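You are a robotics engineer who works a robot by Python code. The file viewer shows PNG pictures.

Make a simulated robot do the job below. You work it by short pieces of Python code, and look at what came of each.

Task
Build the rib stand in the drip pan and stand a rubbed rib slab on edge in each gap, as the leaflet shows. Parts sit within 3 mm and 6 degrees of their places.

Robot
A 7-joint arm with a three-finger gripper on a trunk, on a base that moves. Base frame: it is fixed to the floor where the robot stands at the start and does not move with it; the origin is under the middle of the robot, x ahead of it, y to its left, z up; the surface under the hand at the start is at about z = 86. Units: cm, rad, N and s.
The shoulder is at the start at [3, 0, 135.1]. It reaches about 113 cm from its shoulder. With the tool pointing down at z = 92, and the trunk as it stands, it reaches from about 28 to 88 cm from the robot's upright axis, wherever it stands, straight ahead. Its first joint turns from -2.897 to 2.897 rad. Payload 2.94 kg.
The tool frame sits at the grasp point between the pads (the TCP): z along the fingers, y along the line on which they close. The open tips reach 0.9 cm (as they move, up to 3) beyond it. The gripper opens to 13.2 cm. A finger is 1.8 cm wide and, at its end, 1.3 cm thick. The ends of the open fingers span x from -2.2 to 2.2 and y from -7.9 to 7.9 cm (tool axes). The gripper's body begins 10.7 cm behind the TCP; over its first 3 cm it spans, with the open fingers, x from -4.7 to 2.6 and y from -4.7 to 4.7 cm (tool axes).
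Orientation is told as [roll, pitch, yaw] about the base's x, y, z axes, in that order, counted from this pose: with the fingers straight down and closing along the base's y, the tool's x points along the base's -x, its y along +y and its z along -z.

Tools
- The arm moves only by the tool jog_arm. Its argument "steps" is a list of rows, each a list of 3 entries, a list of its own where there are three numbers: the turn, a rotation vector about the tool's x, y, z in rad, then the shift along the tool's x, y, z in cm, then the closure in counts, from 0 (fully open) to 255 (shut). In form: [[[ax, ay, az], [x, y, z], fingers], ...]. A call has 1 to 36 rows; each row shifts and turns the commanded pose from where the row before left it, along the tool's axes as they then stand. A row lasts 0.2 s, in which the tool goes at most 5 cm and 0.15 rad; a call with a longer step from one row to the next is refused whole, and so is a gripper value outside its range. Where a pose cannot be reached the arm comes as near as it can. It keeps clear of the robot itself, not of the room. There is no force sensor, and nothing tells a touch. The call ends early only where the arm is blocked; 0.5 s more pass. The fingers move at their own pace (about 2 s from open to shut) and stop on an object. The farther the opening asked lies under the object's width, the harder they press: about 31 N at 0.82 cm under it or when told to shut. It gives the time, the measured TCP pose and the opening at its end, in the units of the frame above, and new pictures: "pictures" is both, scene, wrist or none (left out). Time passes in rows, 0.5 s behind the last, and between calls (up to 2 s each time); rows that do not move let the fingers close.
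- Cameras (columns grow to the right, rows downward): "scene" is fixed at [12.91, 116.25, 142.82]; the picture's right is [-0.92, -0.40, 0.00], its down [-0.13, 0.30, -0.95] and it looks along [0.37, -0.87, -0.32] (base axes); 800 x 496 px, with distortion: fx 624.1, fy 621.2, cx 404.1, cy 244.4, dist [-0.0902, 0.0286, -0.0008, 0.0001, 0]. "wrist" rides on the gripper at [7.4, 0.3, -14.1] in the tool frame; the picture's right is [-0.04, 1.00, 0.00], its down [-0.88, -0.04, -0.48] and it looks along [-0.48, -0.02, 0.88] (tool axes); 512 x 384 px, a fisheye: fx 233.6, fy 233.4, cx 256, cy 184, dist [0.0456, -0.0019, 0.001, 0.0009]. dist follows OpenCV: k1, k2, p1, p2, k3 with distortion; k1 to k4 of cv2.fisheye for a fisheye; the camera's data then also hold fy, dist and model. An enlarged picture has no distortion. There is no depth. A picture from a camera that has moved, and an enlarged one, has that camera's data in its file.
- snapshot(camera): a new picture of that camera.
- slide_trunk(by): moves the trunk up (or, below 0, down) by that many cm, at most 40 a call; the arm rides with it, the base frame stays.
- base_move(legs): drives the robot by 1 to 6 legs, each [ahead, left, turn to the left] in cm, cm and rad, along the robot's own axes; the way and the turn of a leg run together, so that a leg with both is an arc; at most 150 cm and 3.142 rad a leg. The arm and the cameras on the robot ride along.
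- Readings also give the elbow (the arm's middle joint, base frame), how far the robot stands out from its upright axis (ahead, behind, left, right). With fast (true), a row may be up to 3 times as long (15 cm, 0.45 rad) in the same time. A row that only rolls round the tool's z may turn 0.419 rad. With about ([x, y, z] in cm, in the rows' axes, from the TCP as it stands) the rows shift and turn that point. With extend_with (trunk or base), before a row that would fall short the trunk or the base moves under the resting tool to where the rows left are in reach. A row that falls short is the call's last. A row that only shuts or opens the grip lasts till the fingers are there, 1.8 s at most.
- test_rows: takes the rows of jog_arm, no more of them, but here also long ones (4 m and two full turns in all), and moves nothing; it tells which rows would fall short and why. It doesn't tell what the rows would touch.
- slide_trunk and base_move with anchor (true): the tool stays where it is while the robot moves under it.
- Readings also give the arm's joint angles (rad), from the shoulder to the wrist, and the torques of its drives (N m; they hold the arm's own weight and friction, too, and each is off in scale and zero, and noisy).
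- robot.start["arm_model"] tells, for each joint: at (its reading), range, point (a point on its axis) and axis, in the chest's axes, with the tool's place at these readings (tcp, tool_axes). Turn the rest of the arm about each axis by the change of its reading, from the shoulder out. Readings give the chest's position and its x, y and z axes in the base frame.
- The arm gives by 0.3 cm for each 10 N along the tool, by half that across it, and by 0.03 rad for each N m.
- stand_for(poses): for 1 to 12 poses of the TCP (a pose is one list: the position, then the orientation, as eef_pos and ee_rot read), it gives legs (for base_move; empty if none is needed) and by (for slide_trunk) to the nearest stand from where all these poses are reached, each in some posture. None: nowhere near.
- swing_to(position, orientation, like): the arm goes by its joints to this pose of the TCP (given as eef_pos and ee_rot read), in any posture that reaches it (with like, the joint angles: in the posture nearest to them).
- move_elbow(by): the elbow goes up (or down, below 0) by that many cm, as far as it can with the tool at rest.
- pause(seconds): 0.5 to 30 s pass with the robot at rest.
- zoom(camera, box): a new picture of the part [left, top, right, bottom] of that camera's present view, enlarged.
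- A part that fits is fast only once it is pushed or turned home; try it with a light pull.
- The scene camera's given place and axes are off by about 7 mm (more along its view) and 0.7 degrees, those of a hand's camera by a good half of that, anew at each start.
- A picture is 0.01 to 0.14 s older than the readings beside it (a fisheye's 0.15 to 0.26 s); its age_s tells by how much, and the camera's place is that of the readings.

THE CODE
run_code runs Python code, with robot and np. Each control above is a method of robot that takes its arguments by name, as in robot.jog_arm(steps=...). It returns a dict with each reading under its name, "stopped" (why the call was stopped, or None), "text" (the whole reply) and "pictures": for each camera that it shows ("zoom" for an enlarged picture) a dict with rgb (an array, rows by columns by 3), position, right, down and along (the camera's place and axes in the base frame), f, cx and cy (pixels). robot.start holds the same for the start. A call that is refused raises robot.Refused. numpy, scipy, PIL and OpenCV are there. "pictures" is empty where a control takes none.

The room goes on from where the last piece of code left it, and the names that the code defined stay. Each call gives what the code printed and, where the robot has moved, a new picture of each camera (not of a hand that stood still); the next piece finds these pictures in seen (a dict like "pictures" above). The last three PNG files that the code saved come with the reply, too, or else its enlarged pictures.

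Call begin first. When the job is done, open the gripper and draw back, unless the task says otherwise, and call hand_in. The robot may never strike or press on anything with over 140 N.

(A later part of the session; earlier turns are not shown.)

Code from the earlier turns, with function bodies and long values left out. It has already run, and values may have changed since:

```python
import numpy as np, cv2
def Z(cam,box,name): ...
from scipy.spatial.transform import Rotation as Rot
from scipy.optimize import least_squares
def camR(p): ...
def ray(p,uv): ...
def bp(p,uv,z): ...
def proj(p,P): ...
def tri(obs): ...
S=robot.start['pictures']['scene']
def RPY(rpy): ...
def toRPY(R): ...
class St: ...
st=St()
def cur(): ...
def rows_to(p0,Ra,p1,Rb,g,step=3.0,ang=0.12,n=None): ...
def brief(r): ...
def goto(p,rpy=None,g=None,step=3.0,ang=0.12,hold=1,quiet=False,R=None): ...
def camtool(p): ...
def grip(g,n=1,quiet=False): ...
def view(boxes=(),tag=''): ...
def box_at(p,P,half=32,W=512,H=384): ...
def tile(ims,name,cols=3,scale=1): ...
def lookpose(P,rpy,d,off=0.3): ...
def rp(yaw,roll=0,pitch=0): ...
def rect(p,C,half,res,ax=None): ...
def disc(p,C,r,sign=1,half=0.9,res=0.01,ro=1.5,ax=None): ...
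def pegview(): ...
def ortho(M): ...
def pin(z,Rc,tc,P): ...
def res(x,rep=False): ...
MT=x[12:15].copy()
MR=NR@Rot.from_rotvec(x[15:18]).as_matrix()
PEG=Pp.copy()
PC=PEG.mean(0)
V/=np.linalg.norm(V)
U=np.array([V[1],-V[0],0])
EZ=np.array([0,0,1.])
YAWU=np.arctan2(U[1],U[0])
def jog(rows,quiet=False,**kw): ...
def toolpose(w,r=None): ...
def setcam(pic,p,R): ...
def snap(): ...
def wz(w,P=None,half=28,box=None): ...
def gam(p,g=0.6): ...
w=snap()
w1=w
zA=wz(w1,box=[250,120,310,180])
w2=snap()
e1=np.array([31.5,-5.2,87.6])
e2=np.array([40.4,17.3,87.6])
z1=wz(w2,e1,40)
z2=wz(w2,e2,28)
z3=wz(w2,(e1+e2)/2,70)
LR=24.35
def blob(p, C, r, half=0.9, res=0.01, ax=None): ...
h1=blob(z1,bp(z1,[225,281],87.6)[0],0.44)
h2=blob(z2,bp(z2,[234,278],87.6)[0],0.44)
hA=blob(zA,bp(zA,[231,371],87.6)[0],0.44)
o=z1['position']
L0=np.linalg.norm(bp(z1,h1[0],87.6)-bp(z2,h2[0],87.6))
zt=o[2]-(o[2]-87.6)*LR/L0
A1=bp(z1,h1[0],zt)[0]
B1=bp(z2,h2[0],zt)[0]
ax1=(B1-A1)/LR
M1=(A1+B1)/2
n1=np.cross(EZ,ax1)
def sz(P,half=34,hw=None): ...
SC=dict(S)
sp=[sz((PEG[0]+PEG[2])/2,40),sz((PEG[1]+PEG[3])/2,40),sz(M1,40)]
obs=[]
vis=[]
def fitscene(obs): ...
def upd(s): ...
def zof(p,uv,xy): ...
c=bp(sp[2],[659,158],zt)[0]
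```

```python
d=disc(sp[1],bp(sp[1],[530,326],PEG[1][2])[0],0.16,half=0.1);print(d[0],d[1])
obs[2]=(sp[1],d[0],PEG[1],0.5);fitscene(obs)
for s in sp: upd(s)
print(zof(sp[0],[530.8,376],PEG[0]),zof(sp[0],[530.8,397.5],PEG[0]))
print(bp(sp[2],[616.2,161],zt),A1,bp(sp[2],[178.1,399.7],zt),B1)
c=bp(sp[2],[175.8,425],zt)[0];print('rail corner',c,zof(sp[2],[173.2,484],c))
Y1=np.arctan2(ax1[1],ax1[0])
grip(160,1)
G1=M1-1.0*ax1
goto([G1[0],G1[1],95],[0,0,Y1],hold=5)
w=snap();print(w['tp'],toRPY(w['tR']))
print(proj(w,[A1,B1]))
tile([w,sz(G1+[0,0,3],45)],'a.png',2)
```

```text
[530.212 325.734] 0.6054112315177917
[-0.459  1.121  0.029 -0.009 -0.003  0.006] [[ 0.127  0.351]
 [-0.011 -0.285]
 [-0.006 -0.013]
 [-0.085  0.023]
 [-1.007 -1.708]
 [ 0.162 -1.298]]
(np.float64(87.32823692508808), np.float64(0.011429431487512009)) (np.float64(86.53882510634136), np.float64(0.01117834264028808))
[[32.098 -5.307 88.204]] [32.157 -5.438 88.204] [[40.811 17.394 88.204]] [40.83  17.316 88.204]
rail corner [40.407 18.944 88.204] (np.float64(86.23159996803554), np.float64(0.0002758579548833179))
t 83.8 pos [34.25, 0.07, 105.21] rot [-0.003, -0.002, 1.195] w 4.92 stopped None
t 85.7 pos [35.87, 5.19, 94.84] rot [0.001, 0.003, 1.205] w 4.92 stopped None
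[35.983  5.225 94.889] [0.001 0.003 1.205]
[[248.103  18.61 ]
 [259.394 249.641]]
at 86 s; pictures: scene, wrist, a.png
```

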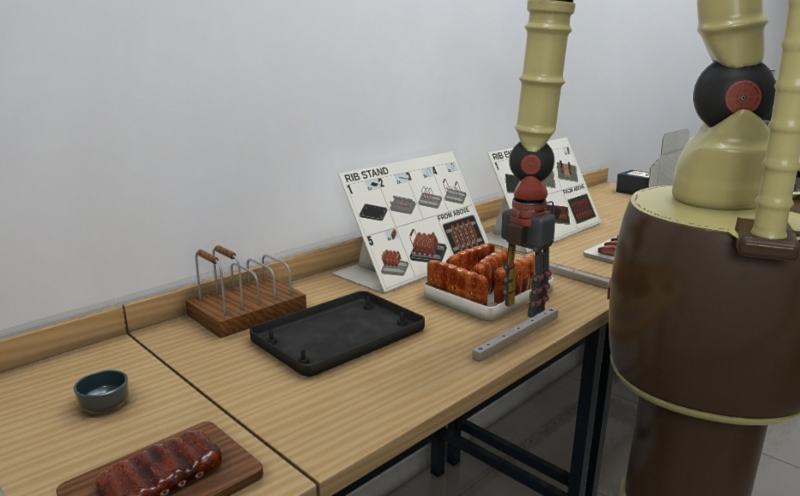

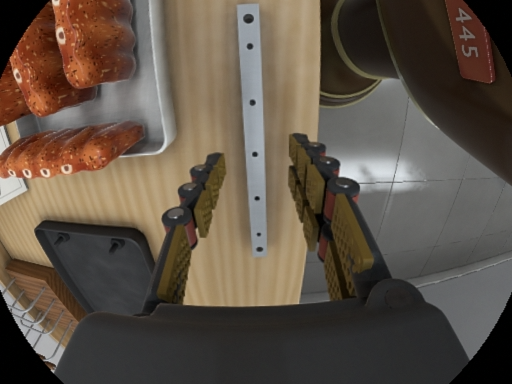

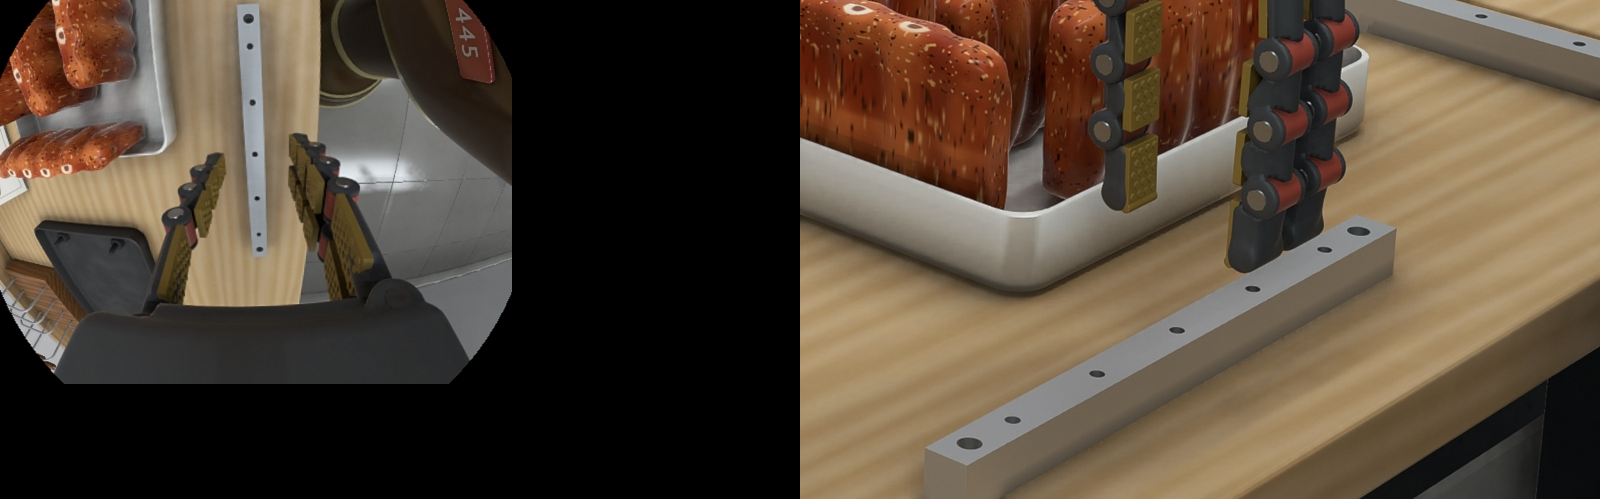

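```python
HS=np.array([-12.175,-9.78,-4.89,0,4.89,9.78,12.175]);HR=np.array([.44,.277,.277,.277,.277,.277,.44])
def rel(dp=(0,0,0),drot=(0,0,0),g=None,step=2.0,hold=3,quiet=False,R=None):
    # world-frame shift and turn of the commanded pose
    Ra=R if R is not None else cur()[1]
    if g is not None: st.g=g
    Rb=Rot.from_rotvec(drot).as_matrix()@Ra
    rows=rows_to(np.zeros(3),Ra,np.array(dp,float),Rb,st.g,step,0.1)+[[[0,0,0],[0,0,0],int(st.g)]]*hold
    return jog(rows,quiet)
def railfit(w,M,ax,idx=(0,1,2,4,5,6),half=0.6,groups=((0,1),(2,),(4,),(5,6)),horizontal=False):
    ob=[];vis=[]
    for gr in groups:
        gr=[i for i in gr if i in idx]
        if not gr: continue
        z=wz(w,M+ax*HS[gr].mean(),34)
        for i in gr:
            try: h=blob(z,M+ax*HS[i],HR[i],half=half)
            except Exception as e: print(i,e);continue
            vis.append(h[3])
            if h[2]>0.6: ob.append((z,h[0],i))
            else: print('weak',i,h[2])
    def un(x): 
        el=0 if horizontal else x[4]
        return x[:3],np.array([np.cos(x[3])*np.cos(el),np.sin(x[3])*np.cos(el),np.sin(el)])
    def f(x):
        m,a=un(x);return np.r_[np.concatenate([proj(z,m+a*HS[i])[0]-uv for z,uv,i in ob]),x[4]*0.01]
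    so=least_squares(f,np.r_[M,np.arctan2(ax[1],ax[0]),0],loss='soft_l1');m,a=un(so.x)
    print('rail res px',np.round(so.fun[:-1],1))
    print('rail world',m,a,'| tool',w['tR'].T@(m-w['tp']),w['tR'].T@a)
    return m,a,vis
m,a_,vis=railfit(w,M1,ax1)
tgt=m-2.0*a_;tgt[2]=m[2]+1.3
dyaw=np.arctan2(a_[1],a_[0])-toRPY(w['tR'])[2]
print(tgt-w['tp'],dyaw)
rel(tgt-w['tp']+[0,0,0.7],[0,0,dyaw],g=180)
w=snap();m,a_,vis=railfit(w,m,a_)
tile([w,sz(m+[0,0,0],40)],'a.png',2)
```

```text
rail res px [-0.  -0.1  0.1  0.1  0.1  0.  -0.3 -0.1  0.1  0.1  0.1  0. ]
rail world [36.457  5.937 88.185] [0.356 0.935 0.   ] | tool [-0.851 -0.195  6.702] [-1.     0.002 -0.003]
[-0.238 -1.157 -5.405] 0.0017846496391453748
t 87.0 pos [35.79, 3.96, 90.11] rot [0.001, 0.003, 1.207] w 3.93 stopped None
rail res px [ 0.2 -0.1  0.2  0.3 -0.5 -0.1 -0.1 -0.   0.2  0.1  0.1 -0. ]
rail world [36.448  5.942 88.074] [ 0.355  0.935 -0.001] | tool [-2.08   0.088  2.015] [-1.     0.001 -0.003]
at 87 s; pictures: scene, wrist, a.png
```

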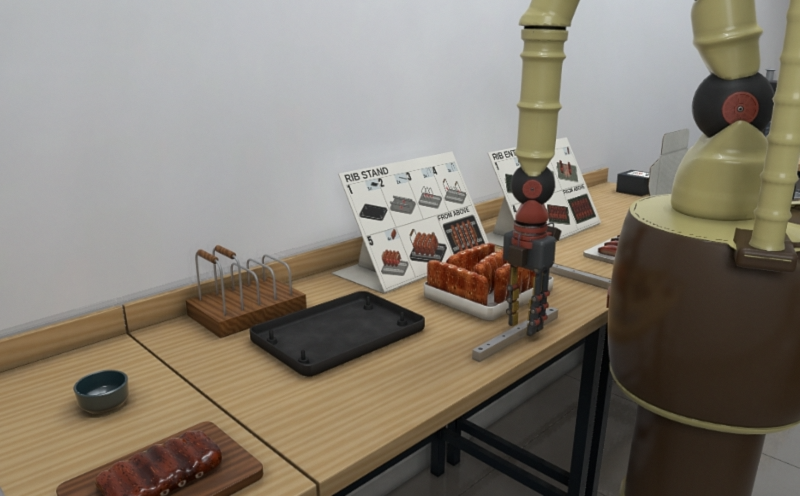

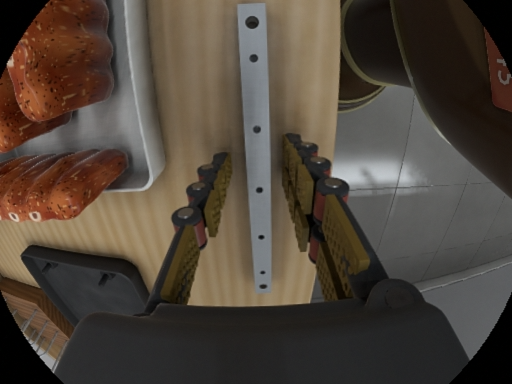

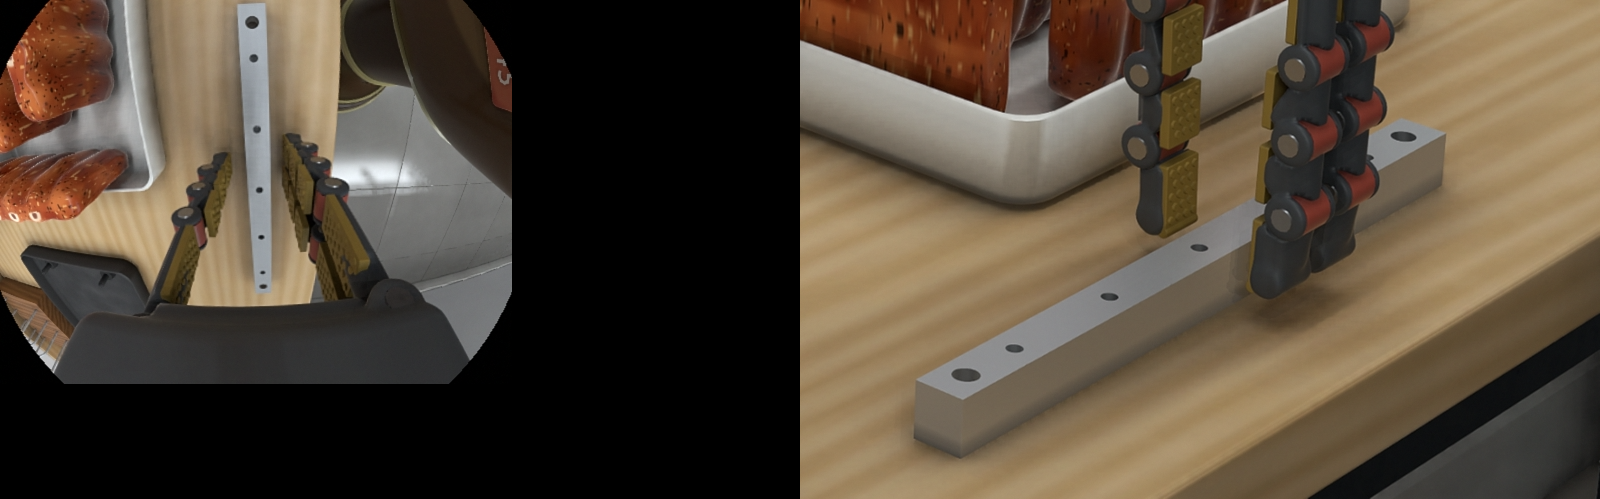

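```python
rel(w['tR']@[0,0.088,0]+np.array([0,0,-0.62]))
print(st.r['joint torques'])
grip(212,2);grip(255,4)
print(st.r['joint torques'])
w=snap();m,a_,vis=railfit(w,m,a_)
s1=sz(m,40)
rel([0,0,3],step=1.0,hold=4)
print(st.r['joint torques'])
w=snap();m,a_,vis=railfit(w,m+[0,0,3],a_)
tile([s1,sz(m,40)],'a.png',2)
```

```text
t 87.9 pos [35.53, 3.97, 89.54] rot [0.001, 0.003, 1.205] w 3.93 stopped None
[0.35, -23.82, -8.8, -2.53, -0.23, 0.06, -0.25]
t 89.1 pos [35.55, 3.95, 89.57] rot [0.003, 0.003, 1.205] w 2.22 stopped None
t 90.7 pos [35.55, 4.0, 89.51] rot [0.004, 0.007, 1.206] w 1.81 stopped None
[0.71, -24.55, -8.97, -1.57, -0.26, 0.19, -0.13]
rail res px [ 0.  -0.   0.1  0.  -0.2 -0.   0.   0.1  0.  -0.   0.  -0. ]
rail world [36.317  5.92  88.146] [ 0.357  0.934 -0.001] | tool [-2.05  -0.026  1.324] [-1.    -0.001 -0.004]
t 92.2 pos [35.61, 3.93, 92.48] rot [0.004, 0.007, 1.204] w 1.81 stopped None
[-0.1, -27.19, -8.46, -2.26, -0.26, 0.0, -0.13]
rail res px [-0.1 -0.   0.   0.   0.1  0.  -0.1 -0.1  0.   0.1  0.   0. ]
rail world [36.464  5.92  91.234] [ 0.359  0.933 -0.   ] | tool [-2.049 -0.024  1.323] [-1.    -0.001 -0.005]
at 92 s; pictures: scene, wrist, a.png
```

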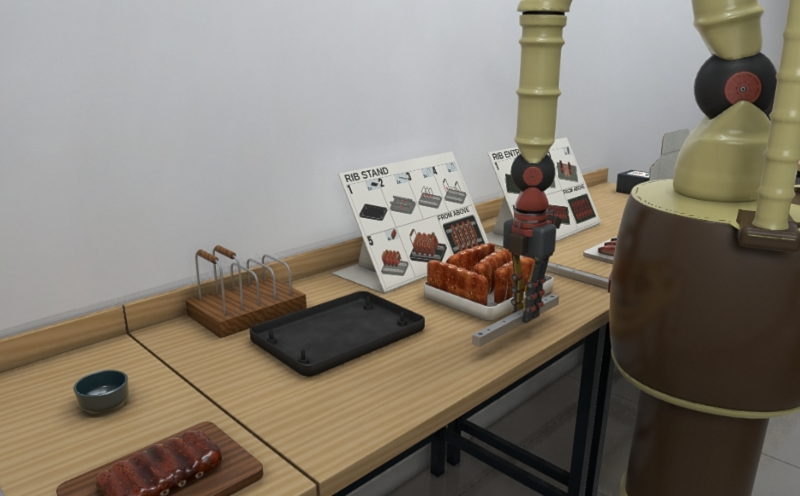

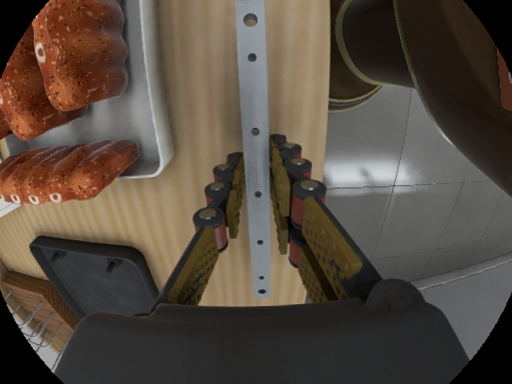

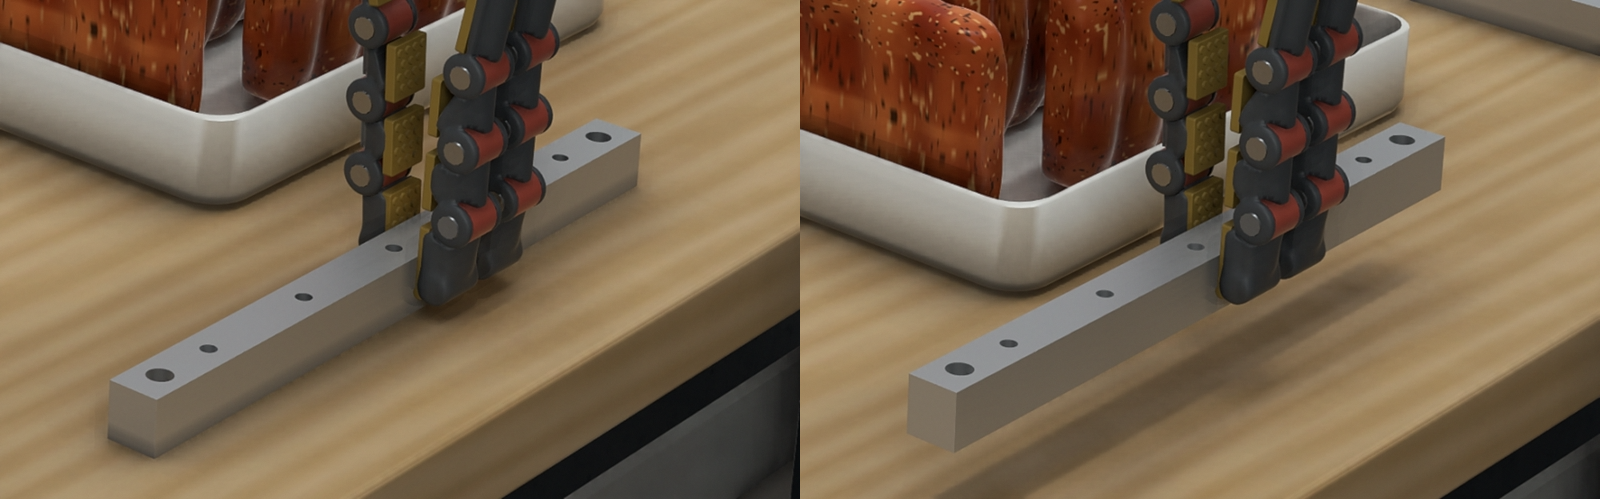

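```python
RT=(w['tR'].T@(m-w['tp']),w['tR'].T@a_)
def posefit(w,ob,sp_=0.12,sr=0.002):
    # ob: (zoom picture, pixel, world point); returns tool pose
    def f(x):
        R=Rot.from_rotvec(x[3:]).as_matrix()@w['tR'];p=w['tp']+x[:3]
        return np.r_[np.concatenate([(pin(z,R@MR,p+R@MT,P)[0]-uv)/0.4 for z,uv,P in ob]),x[:3]/sp_,x[3:]/sr]
    so=least_squares(f,np.zeros(6));x=so.x
    print('posefit d',x[:3],x[3:]*1000,'res px',np.round(so.fun[:-6]*0.4,1))
    R=Rot.from_rotvec(x[3:]).as_matrix()@w['tR'];p=w['tp']+x[:3]
    q=setcam(w,p,R);q['tp']=p;q['tR']=R;return q
def pegobs(w,idx,half=0.5):
    ob=[];vis=[]
    for i in idx:
        z=wz(w,PEG[i],28);d=disc(z,PEG[i],0.16,half=half);vis.append(d[2])
        if d[1]>0.7: ob.append((z,d[0],PEG[i]))
        else: print('weak peg',i,d[1])
    return ob,vis
def uvz(P): 
    P=np.array(P)-PC*[1,1,0];return np.stack([P@U,P@V,P[...,2]],-1)
def W3(u,v,z): return PC*[1,1,0]+u*U+v*V+z*EZ
YV=YAWU+np.pi/2
def railtarget(u,ztop):
    Rg=RPY([0,0,YV]);a=Rg@RT[1]
    ax=np.cross(a,V);Rg=Rot.from_rotvec(ax).as_matrix()@Rg
    return W3(u,0,ztop)-Rg@RT[0],Rg
UP=5.49
rel([0,0,5],hold=0)
p,Rg=railtarget(UP,96)
goto(p-U*30,R=Rg,hold=0)
goto(p,R=Rg,hold=2)
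p,Rg=railtarget(UP,93.0)
goto(p-U*2.0,R=Rg,hold=5)
w=snap();ob,vis=pegobs(w,[0,1,2,3]);tile(vis,'a.png',4)
print(proj(w,PEG))
```

```text
t 93.3 pos [35.91, 3.89, 97.49] rot [0.005, 0.007, 1.203] w 1.81 stopped None
t 95.6 pos [45.9, 27.6, 97.6] rot [-0.005, 0.002, 1.162] w 1.81 stopped None
t 98.5 pos [73.96, 15.01, 97.22] rot [0.002, 0.005, 1.163] w 1.81 stopped None
t 100.0 pos [72.15, 16.16, 94.27] rot [-0.001, 0.003, 1.152] w 1.81 stopped None
weak peg 1 0.4694601595401764
weak peg 3 0.6625859141349792
[[364.839  31.036]
 [337.147 259.802]
 [225.91   28.927]
 [246.762 265.778]]
at 100 s; pictures: scene, wrist, a.png
```

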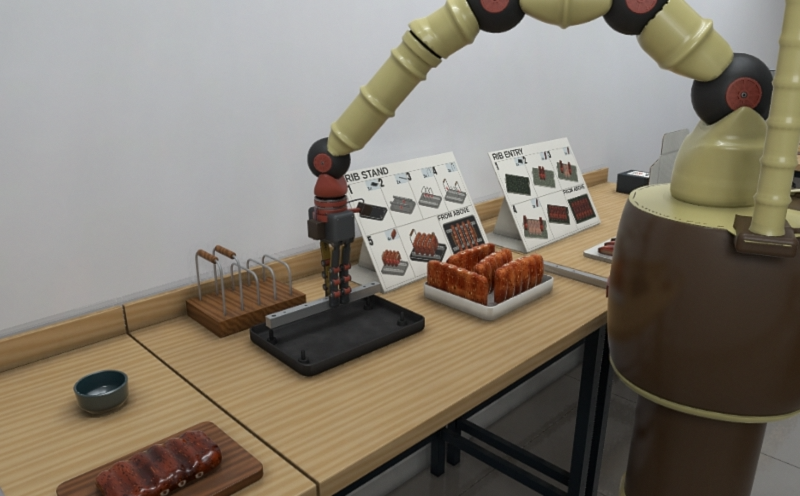

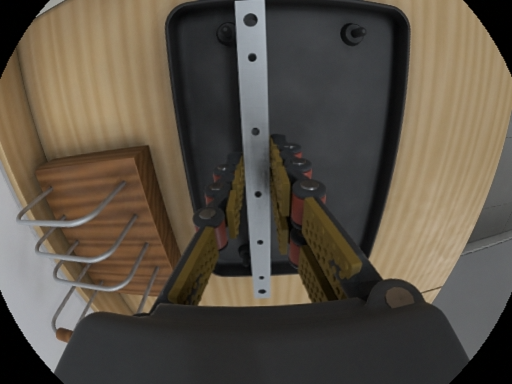

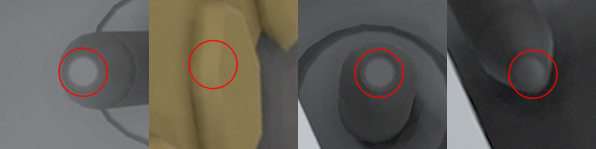

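```python
z=wz(w,PEG[3],20);d=disc(z,PEG[3],0.17,half=0.3,ro=1.3);print(d[1]);ob.append((z,d[0],PEG[3]))
wq=posefit(w,ob)
def railnow(wq):
    m=wq['tp']+wq['tR']@RT[0];a=wq['tR']@RT[1]
    print('rail holes uvz',uvz(m-a*12.175),uvz(m+a*12.175),'roll',(wq['tR'][:,2]@U));return m,a
m,a_=railnow(wq)
def moveto_from(wq,p,Rg,**kw):
    return rel(p-wq['tp'],Rot.from_matrix(Rg@wq['tR'].T).as_rotvec(),R=wq['tR'],**kw)
p,Rg=railtarget(UP,91.75)
moveto_from(wq,p,Rg,hold=5)
w=snap();ob,vis=pegobs(w,[0,2],half=0.4)
zz=wz(w,PEG[2],20)
s2=sz(PEG[2]+[0,0,1],28);s3=sz(PEG[3]+[0,0,1],28)
tile(vis+[gam(zz)],'a.png',3);tile([gam(s2),gam(s3)],'b.png',2)
```

```text
0.6810078620910645
posefit d [-0.081  0.045  0.012] [-3.437 -0.408  1.021] res px [ 0.1  0.6 -0.4 -0.4  0.4 -0.1]
rail holes uvz [  3.496 -12.013  92.948] [ 3.646 12.337 92.956] roll 0.001720693298832958
t 101.5 pos [73.89, 15.25, 93.12] rot [0.001, 0.005, 1.16] w 1.81 stopped None
weak peg 2 0.30641135573387146
at 102 s; pictures: scene, wrist, a.png, b.png
```

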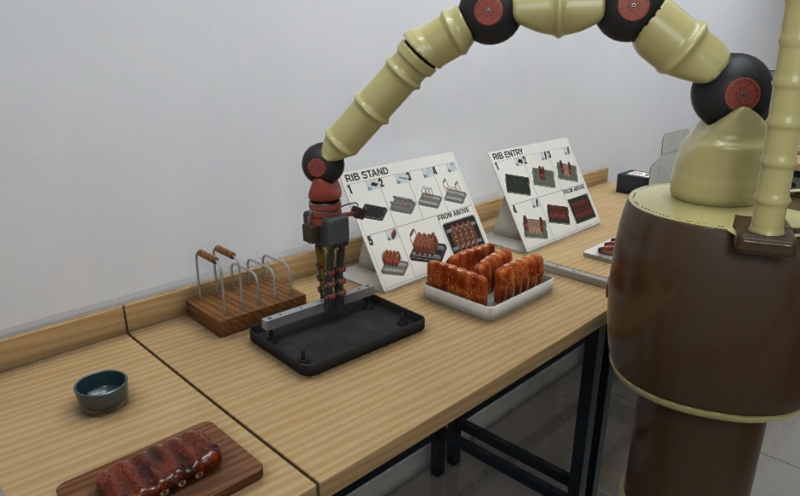

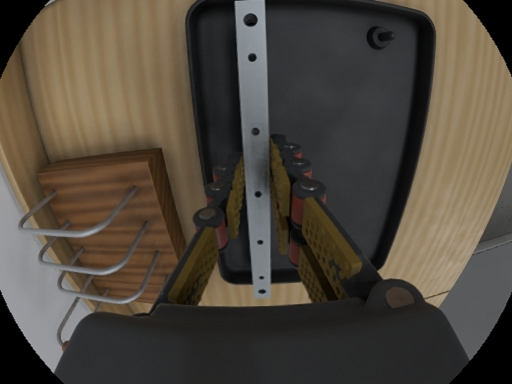

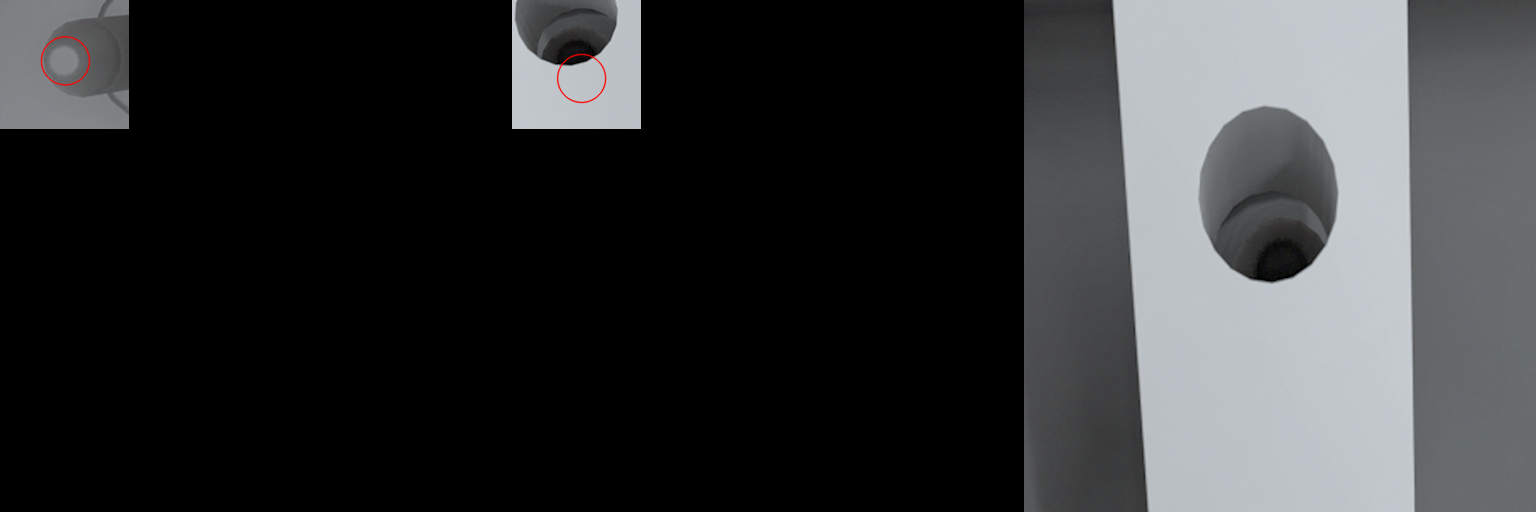

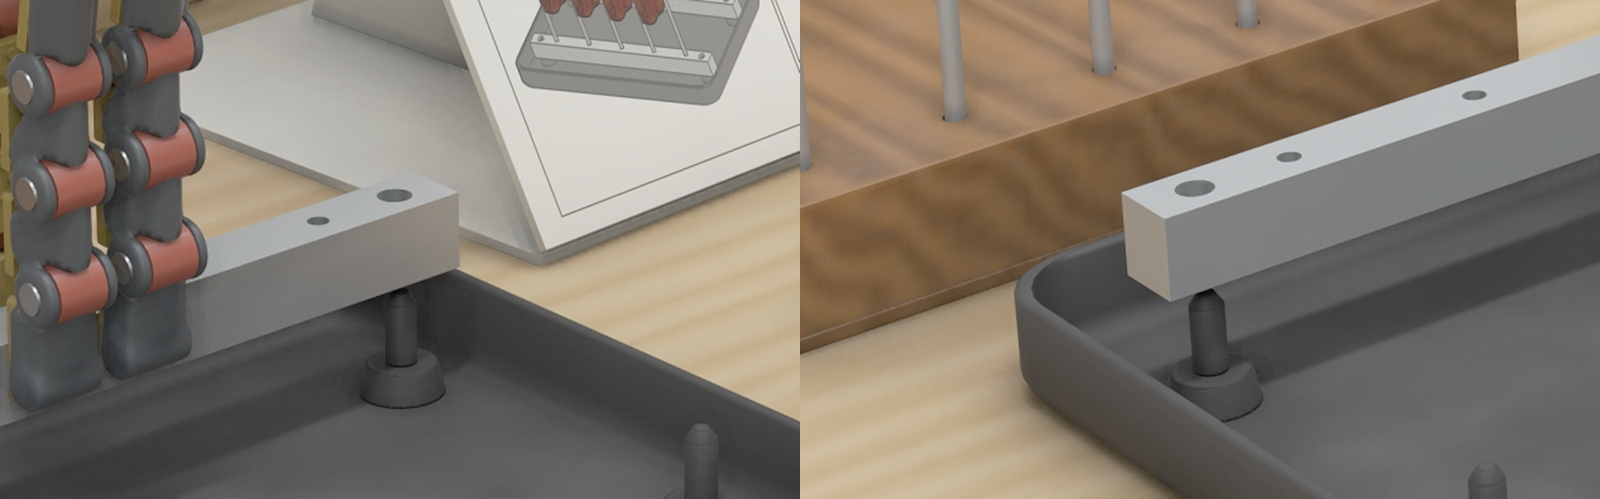

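```python
def posefit2(w,ob,sob=(),sp_=0.12,sr=0.002,ss=1.0):
    # sob: (scene zoom, pixel, point in the tool frame)
    def f(x):
        R=Rot.from_rotvec(x[3:]).as_matrix()@w['tR'];p=w['tp']+x[:3]
        return np.r_[np.concatenate([(pin(z,R@MR,p+R@MT,P)[0]-uv)/0.4 for z,uv,P in ob]+[(proj(s,p+R@Q)[0]-uv)/ss for s,uv,Q in sob]),x[:3]/sp_,x[3:]/sr]
    so=least_squares(f,np.zeros(6));x=so.x
    print('posefit d',x[:3],x[3:]*1000,'res (sigma)',np.round(so.fun[:-6],1))
    R=Rot.from_rotvec(x[3:]).as_matrix()@w['tR'];p=w['tp']+x[:3]
    q=setcam(w,p,R);q['tp']=p;q['tR']=R;return q
def railscene(w,ss):
    sob=[]
    for s,k in zip(ss,(0,6)):
        Q=RT[0]+RT[1]*HS[k];h=blob(s,w['tp']+w['tR']@Q,0.44,half=0.6);sob.append((s,h[0],Q))
        print('scene hole',h[0],round(h[2],2),uvz(bp(s,h[0],(w['tp']+w['tR']@Q)[2])[0]))
    return sob
sob=railscene(w,[s2,s3])
wq=posefit2(w,ob);railnow(wq)
wq=posefit2(w,ob,sob);railnow(wq)
print(proj(zz,PEG[2]), proj(setcam(zz,wq['tp'],wq['tR']),PEG[2]))
```

```text
scene hole [394.056 195.097] 0.96 [  5.489 -12.059  91.777]
scene hole [394.36  187.824] 0.97 [ 5.446 12.264 91.776]
posefit d [-0.005  0.033  0.006] [ 0.028  0.027 -0.138] res (sigma) [0. 0.]
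rail holes uvz [  5.567 -12.129  91.783] [ 5.519 12.221 91.782] roll -0.0011696832731462724
posefit d [-0.016  0.042 -0.027] [0.181 0.936 0.337] res (sigma) [ 0.1 -0.1  0.4 -0.5  0.5 -0. ]
rail holes uvz [  5.557 -12.126  91.752] [ 5.498 12.224 91.746] roll -0.0020610598749587717
[[261.801 279.364]] [[257.356 273.659]]
at 102 s; pictures: none, as the robot has not moved
```

```python
rel(-0.04*U-0.05*V+[0,0,-0.3],step=0.3,hold=1)
rel([0,0,-1.1],step=0.2,hold=3);print(st.r['joint torques'])
w=snap();ob,vis=pegobs(w,[0],half=0.4)
s2=sz(PEG[2]+[0,0,1],28);s3=sz(PEG[3]+[0,0,1],28)
sob=railscene(w,[s2,s3]);wq=posefit2(w,ob,sob);railnow(wq)
tile([gam(s2),gam(s3)],'b.png',2)
```

```text
t 102.3 pos [73.68, 15.28, 92.7] rot [0.001, 0.005, 1.16] w 1.81 stopped None
t 104.1 pos [73.82, 15.22, 91.65] rot [0.001, 0.003, 1.16] w 1.81 stopped None
[1.61, -50.25, -15.92, -11.01, -0.67, 0.54, -0.15]
scene hole [401.004 249.519] 0.95 [  5.343 -12.127  90.364]
scene hole [404.271 245.536] 0.96 [ 5.348 12.182 90.393]
posefit d [-0.044 -0.003 -0.043] [0.463 0.983 0.265] res (sigma) [ 0.1 -0.2  0.3 -0.7  0.8 -0. ]
rail holes uvz [  5.453 -12.225  90.321] [ 5.416 12.124 90.35 ] roll -0.0016252758240696509
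at 104 s; pictures: scene, wrist, b.png
```

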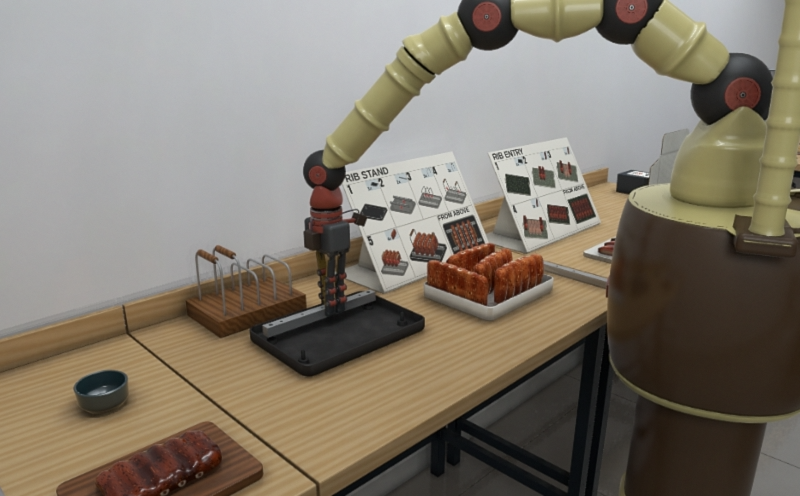

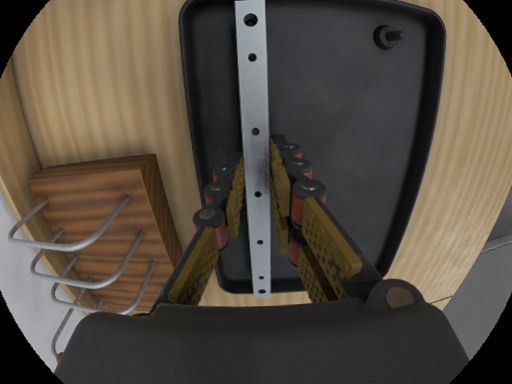

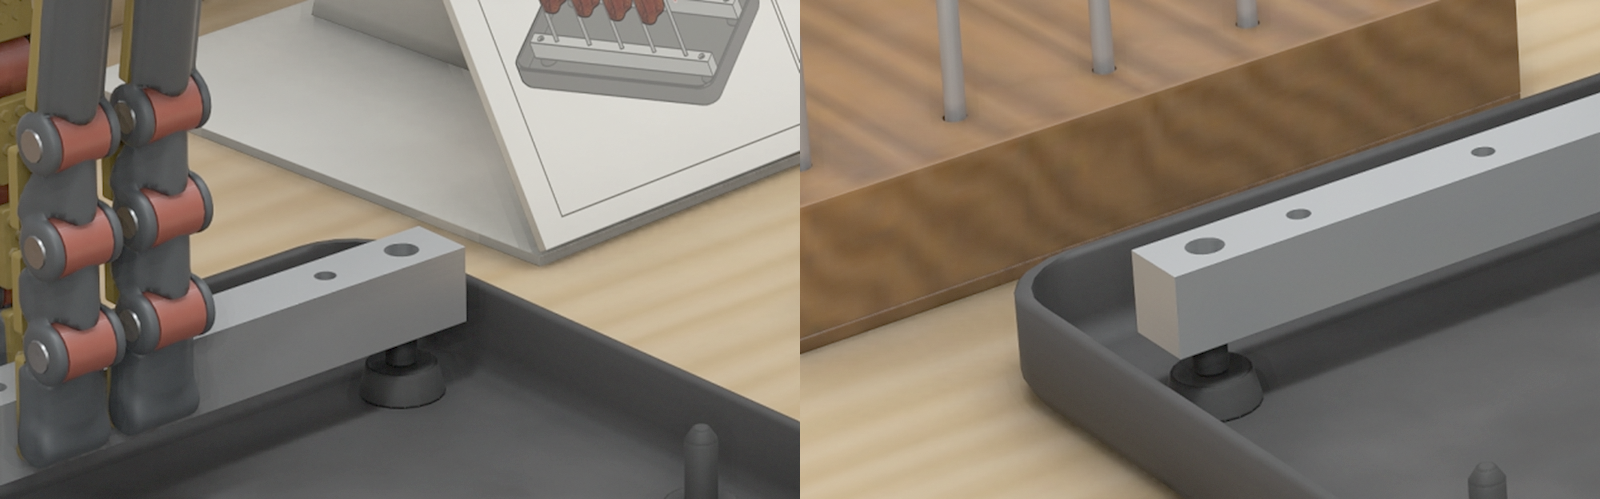

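```python
rel(0.04*U+0.03*V+[0,0,-1.15],step=0.2,hold=3);print(st.r['joint torques'])
w=snap();ob,vis=pegobs(w,[0],half=0.4)
s2=sz(PEG[2]+[0,0,1],28);s3=sz(PEG[3]+[0,0,1],28)
sob=railscene(w,[s2,s3]);wq=posefit2(w,ob,sob);railnow(wq)
for (s,uv,Q),P in zip(sob,PEG[2:]): print(zof(s,uv,P))
tile([gam(s2),gam(s3)],'b.png',2)
```

```text
t 106.0 pos [73.84, 15.23, 90.56] rot [-0.001, 0.005, 1.16] w 1.81 stopped None
[0.13, -49.58, -14.33, -10.61, 0.07, -0.21, -0.28]
scene hole [399.422 286.434] 0.95 [  5.54  -12.215  89.296]
scene hole [404.987 287.312] 0.94 [ 5.526 12.14  89.3  ]
posefit d [-0.053  0.041  0.038] [0.33  1.511 0.504] res (sigma) [ 0.1 -0.2  0.5 -0.8  1.  -0.1]
rail holes uvz [  5.495 -12.194  89.337] [ 5.455 12.156 89.334] roll -0.0010403097299353764
(np.float64(89.32289458262517), np.float64(0.0025833156935720658))
(np.float64(89.32329741896572), np.float64(0.012400683203730773))
at 106 s; pictures: scene, wrist, b.png
```

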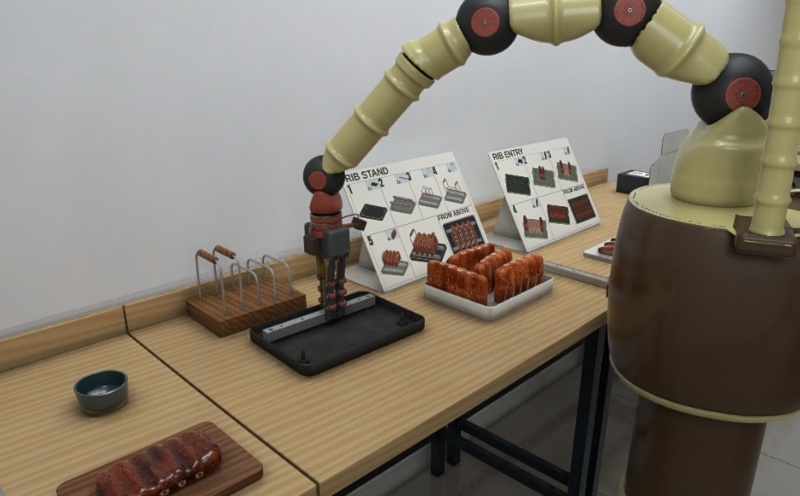

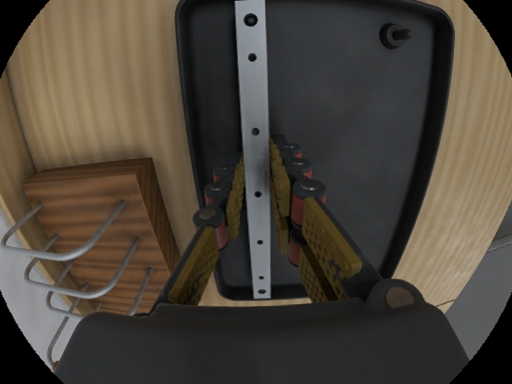

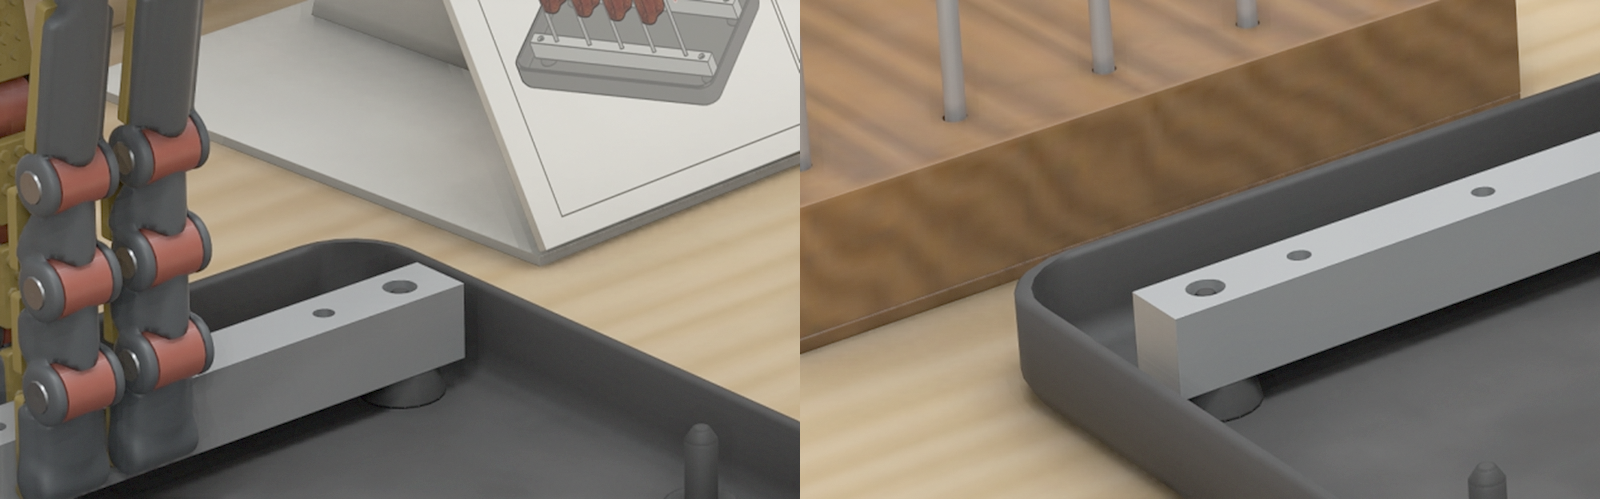

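```python
rel([0,0,-0.25],step=0.15,hold=3);print(st.r['joint torques'])
s2=sz(PEG[2]+[0,0,1],28);s3=sz(PEG[3]+[0,0,1],28)
for s,P in zip([s2,s3],PEG[2:]): print(zof(s,blob(s,P+[0,0,0.08],0.44,half=0.4)[0],P))
rel([0,0,0.25],step=0.15,hold=1)
grip(195,3)
rel([0,0,8],hold=0)
rel([0,0,10],step=3,hold=0)
s2=sz(PEG[2]+[0,0,1],28);s3=sz(PEG[3]+[0,0,1],28)
for s,P in zip([s2,s3],PEG[2:]): print(zof(s,blob(s,P+[0,0,0.08],0.44,half=0.4)[0],P))
goto([50,8,112],[0,0,0.6],hold=0)
goto([36,-22,110],[0,0,-0.36],hold=0)
goto([31,-30,104],[0,0,-0.36],g=160,hold=5)
w=snap();tile([w],'a.png',scale=2)
```

```text
t 107.1 pos [73.81, 15.25, 90.55] rot [0.001, 0.003, 1.16] w 1.81 stopped None
[1.04, -44.83, -13.07, -9.56, -0.45, -0.69, -0.26]
(np.float64(89.3060229678155), np.float64(0.016290224900697807))
(np.float64(89.31204176993853), np.float64(0.017150418058799535))
t 107.8 pos [73.81, 15.25, 90.55] rot [0.001, 0.003, 1.16] w 1.81 stopped None
t 109.2 pos [73.8, 15.37, 90.48] rot [0.001, 0.005, 1.16] w 3.15 stopped None
t 110.5 pos [73.71, 15.34, 98.54] rot [0.001, 0.005, 1.16] w 3.15 stopped None
t 112.3 pos [73.86, 15.15, 108.43] rot [0.001, 0.005, 1.16] w 3.15 stopped None
(np.float64(89.30604773097242), np.float64(0.019981880309190427))
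(np.float64(89.31058581313492), np.float64(0.02364567174057281))
t 114.8 pos [49.93, 8.1, 112.18] rot [-0.001, 0.003, 0.599] w 3.15 stopped None
t 118.7 pos [36.09, -22.06, 110.0] rot [0.002, 0.001, -0.359] w 3.15 stopped None
t 120.5 pos [30.98, -30.2, 103.8] rot [0.002, 0.002, -0.359] w 4.95 stopped None
at 121 s; pictures: scene, wrist, a.png
```

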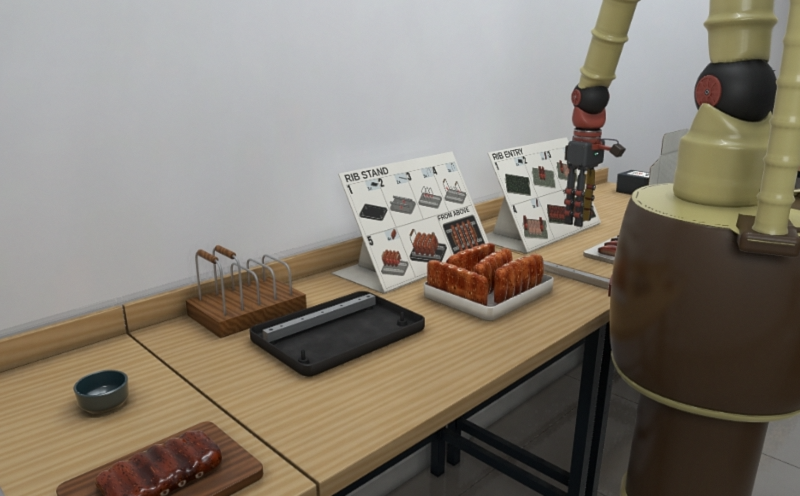

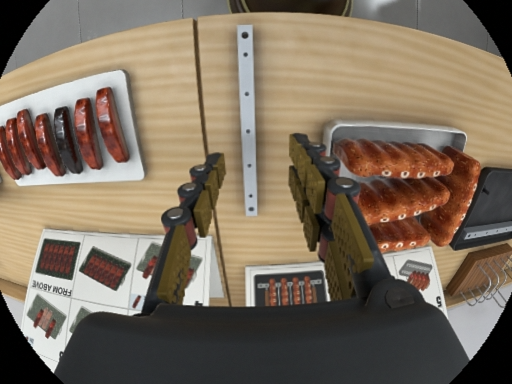

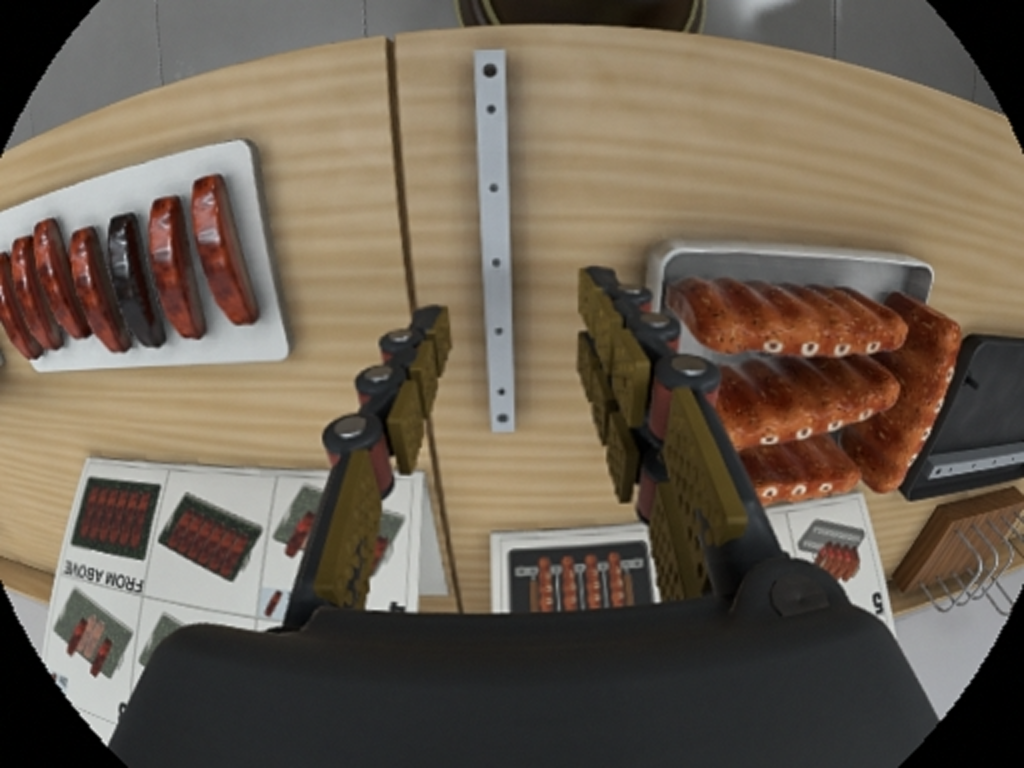

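```python
A2,B2=bp(w,[[245,35],[251.3,209]],88.2);print(A2,B2,np.linalg.norm(A2-B2))
m,a_,vis=railfit(w,(A2+B2)/2,(B2-A2)/np.linalg.norm(B2-A2))
tgt=m-2.0*a_;tgt[2]=88.2+1.35
Y2=np.arctan2(a_[1],a_[0])
moveto_from(w,tgt+[0,0,4],RPY([0,0,Y2]),g=180,step=3)
w=snap();m,a_,vis=railfit(w,m,a_)
tgt=m-2.0*a_;tgt[2]=m[2]+1.35;Y2=np.arctan2(a_[1],a_[0])
moveto_from(w,tgt+[0,0,0.6],RPY([0,0,Y2]))
w=snap();m,a_,vis=railfit(w,m,a_)
tile(vis,'a.png',6)
```

```text
[ 20.288 -27.014  88.2  ] [ 42.833 -35.945  88.2  ] 24.248821957384408
rail res px [ 0.  -0.1  0.   0.1 -0.  -0.  -0.1 -0.   0.  -0.   0.1  0. ]
rail world [ 31.614 -31.496  88.116] [ 0.93  -0.367  0.001] | tool [-1.034 -1.074 15.72 ] [-1.    -0.017 -0.003]
t 122.0 pos [29.78, -30.6, 93.64] rot [-0.004, -0.001, -0.378] w 3.83 stopped None
rail res px [ 0.  -0.   0.1  0.1 -0.2 -0.2  0.2  0.3 -0.1 -0.   0.  -0.1]
rail world [ 31.521 -31.299  88.21 ] [ 0.93  -0.366  0.002] | tool [-1.79  -0.051  5.402] [-1.     0.001 -0.002]
t 123.1 pos [29.56, -30.71, 90.06] rot [-0.004, -0.001, -0.378] w 3.83 stopped None
rail res px [-0.  -0.1  0.1  0.2 -0.1 -0.1  0.1  0.1 -0.   0.  -0.  -0.1]
rail world [ 31.482 -31.383  88.113] [ 0.93  -0.368  0.001] | tool [-1.996 -0.014  1.987] [-1.     0.001 -0.002]
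at 123 s; pictures: scene, wrist, a.png
```

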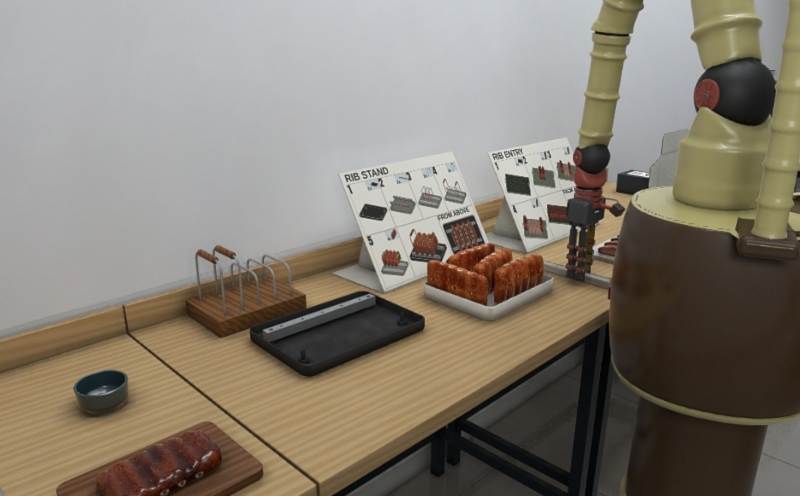

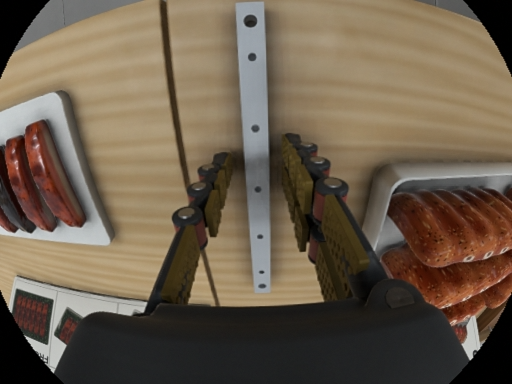

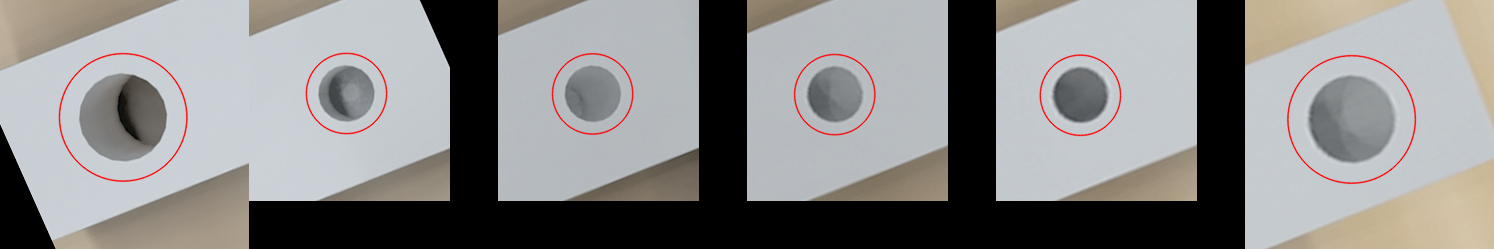

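```python
rel([0,0,-0.62])
grip(212,2);grip(255,4)
rel([0,0,3],step=1.0,hold=4)
w=snap();m,a_,vis=railfit(w,w['tp']+w['tR']@[-2,0,1.35],w['tR']@[-1,0,0])
RT=(w['tR'].T@(m-w['tp']),w['tR'].T@a_)
assert abs(RT[0][2]-1.35)<0.4 and abs(RT[1][2])<0.02
goto([33,-31,108],hold=0)
goto([44,-12,108],[0,0,0.4],hold=0)
goto([56,14,107],[0,0,1.16],hold=0)
p,Rg=railtarget(-UP,97)
goto(p+U*2,R=Rg,hold=0)
p,Rg=railtarget(-UP,93.0)
goto(p+U*2.2,R=Rg,hold=5)
w=snap();ob,vis=pegobs(w,[0,1,2,3]);tile(vis,'a.png',4)
m,a_,vis=railfit(w,w['tp']+w['tR']@RT[0],w['tR']@RT[1])
RT=(w['tR'].T@(m-w['tp']),w['tR'].T@a_)
```

```text
t 124.0 pos [29.6, -30.61, 89.49] rot [-0.002, -0.001, -0.378] w 3.83 stopped None
t 125.2 pos [29.65, -30.63, 89.47] rot [0.0, 0.0, -0.375] w 2.25 stopped None
t 126.8 pos [29.64, -30.58, 89.51] rot [0.002, 0.003, -0.375] w 1.78 stopped None
t 128.3 pos [29.46, -30.6, 92.62] rot [0.003, 0.004, -0.375] w 1.78 stopped None
rail res px [ 0.1 -0.2  0.1  0.3 -0.3 -0.1 -0.   0.   0.1 -0.   0.1  0. ]
rail world [ 31.458 -31.426  91.216] [ 0.93  -0.367  0.001] | tool [-2.062 -0.033  1.356] [-1.    -0.001 -0.003]
t 130.0 pos [33.04, -30.9, 107.99] rot [0.003, 0.004, -0.375] w 1.78 stopped None
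t 132.4 pos [43.99, -12.16, 107.94] rot [-0.005, -0.001, 0.399] w 1.78 stopped None
t 135.8 pos [55.95, 13.91, 107.14] rot [0.001, 0.001, 1.16] w 1.78 stopped None
t 137.2 pos [65.43, 19.18, 98.39] rot [-0.001, 0.001, 1.161] w 1.78 stopped None
t 138.7 pos [65.93, 18.77, 94.28] rot [0.001, 0.002, 1.16] w 1.78 stopped None
weak peg 3 0.3436908721923828
rail res px [ 0.  -0.   0.1  0.1 -0.1 -0.  -0.   0.   0.1  0.   0.  -0. ]
rail world [66.796 20.578 92.922] [0.401 0.916 0.002] | tool [-2.063 -0.032  1.358] [-1.    -0.002 -0.003]
at 139 s; pictures: scene, wrist, a.png
```

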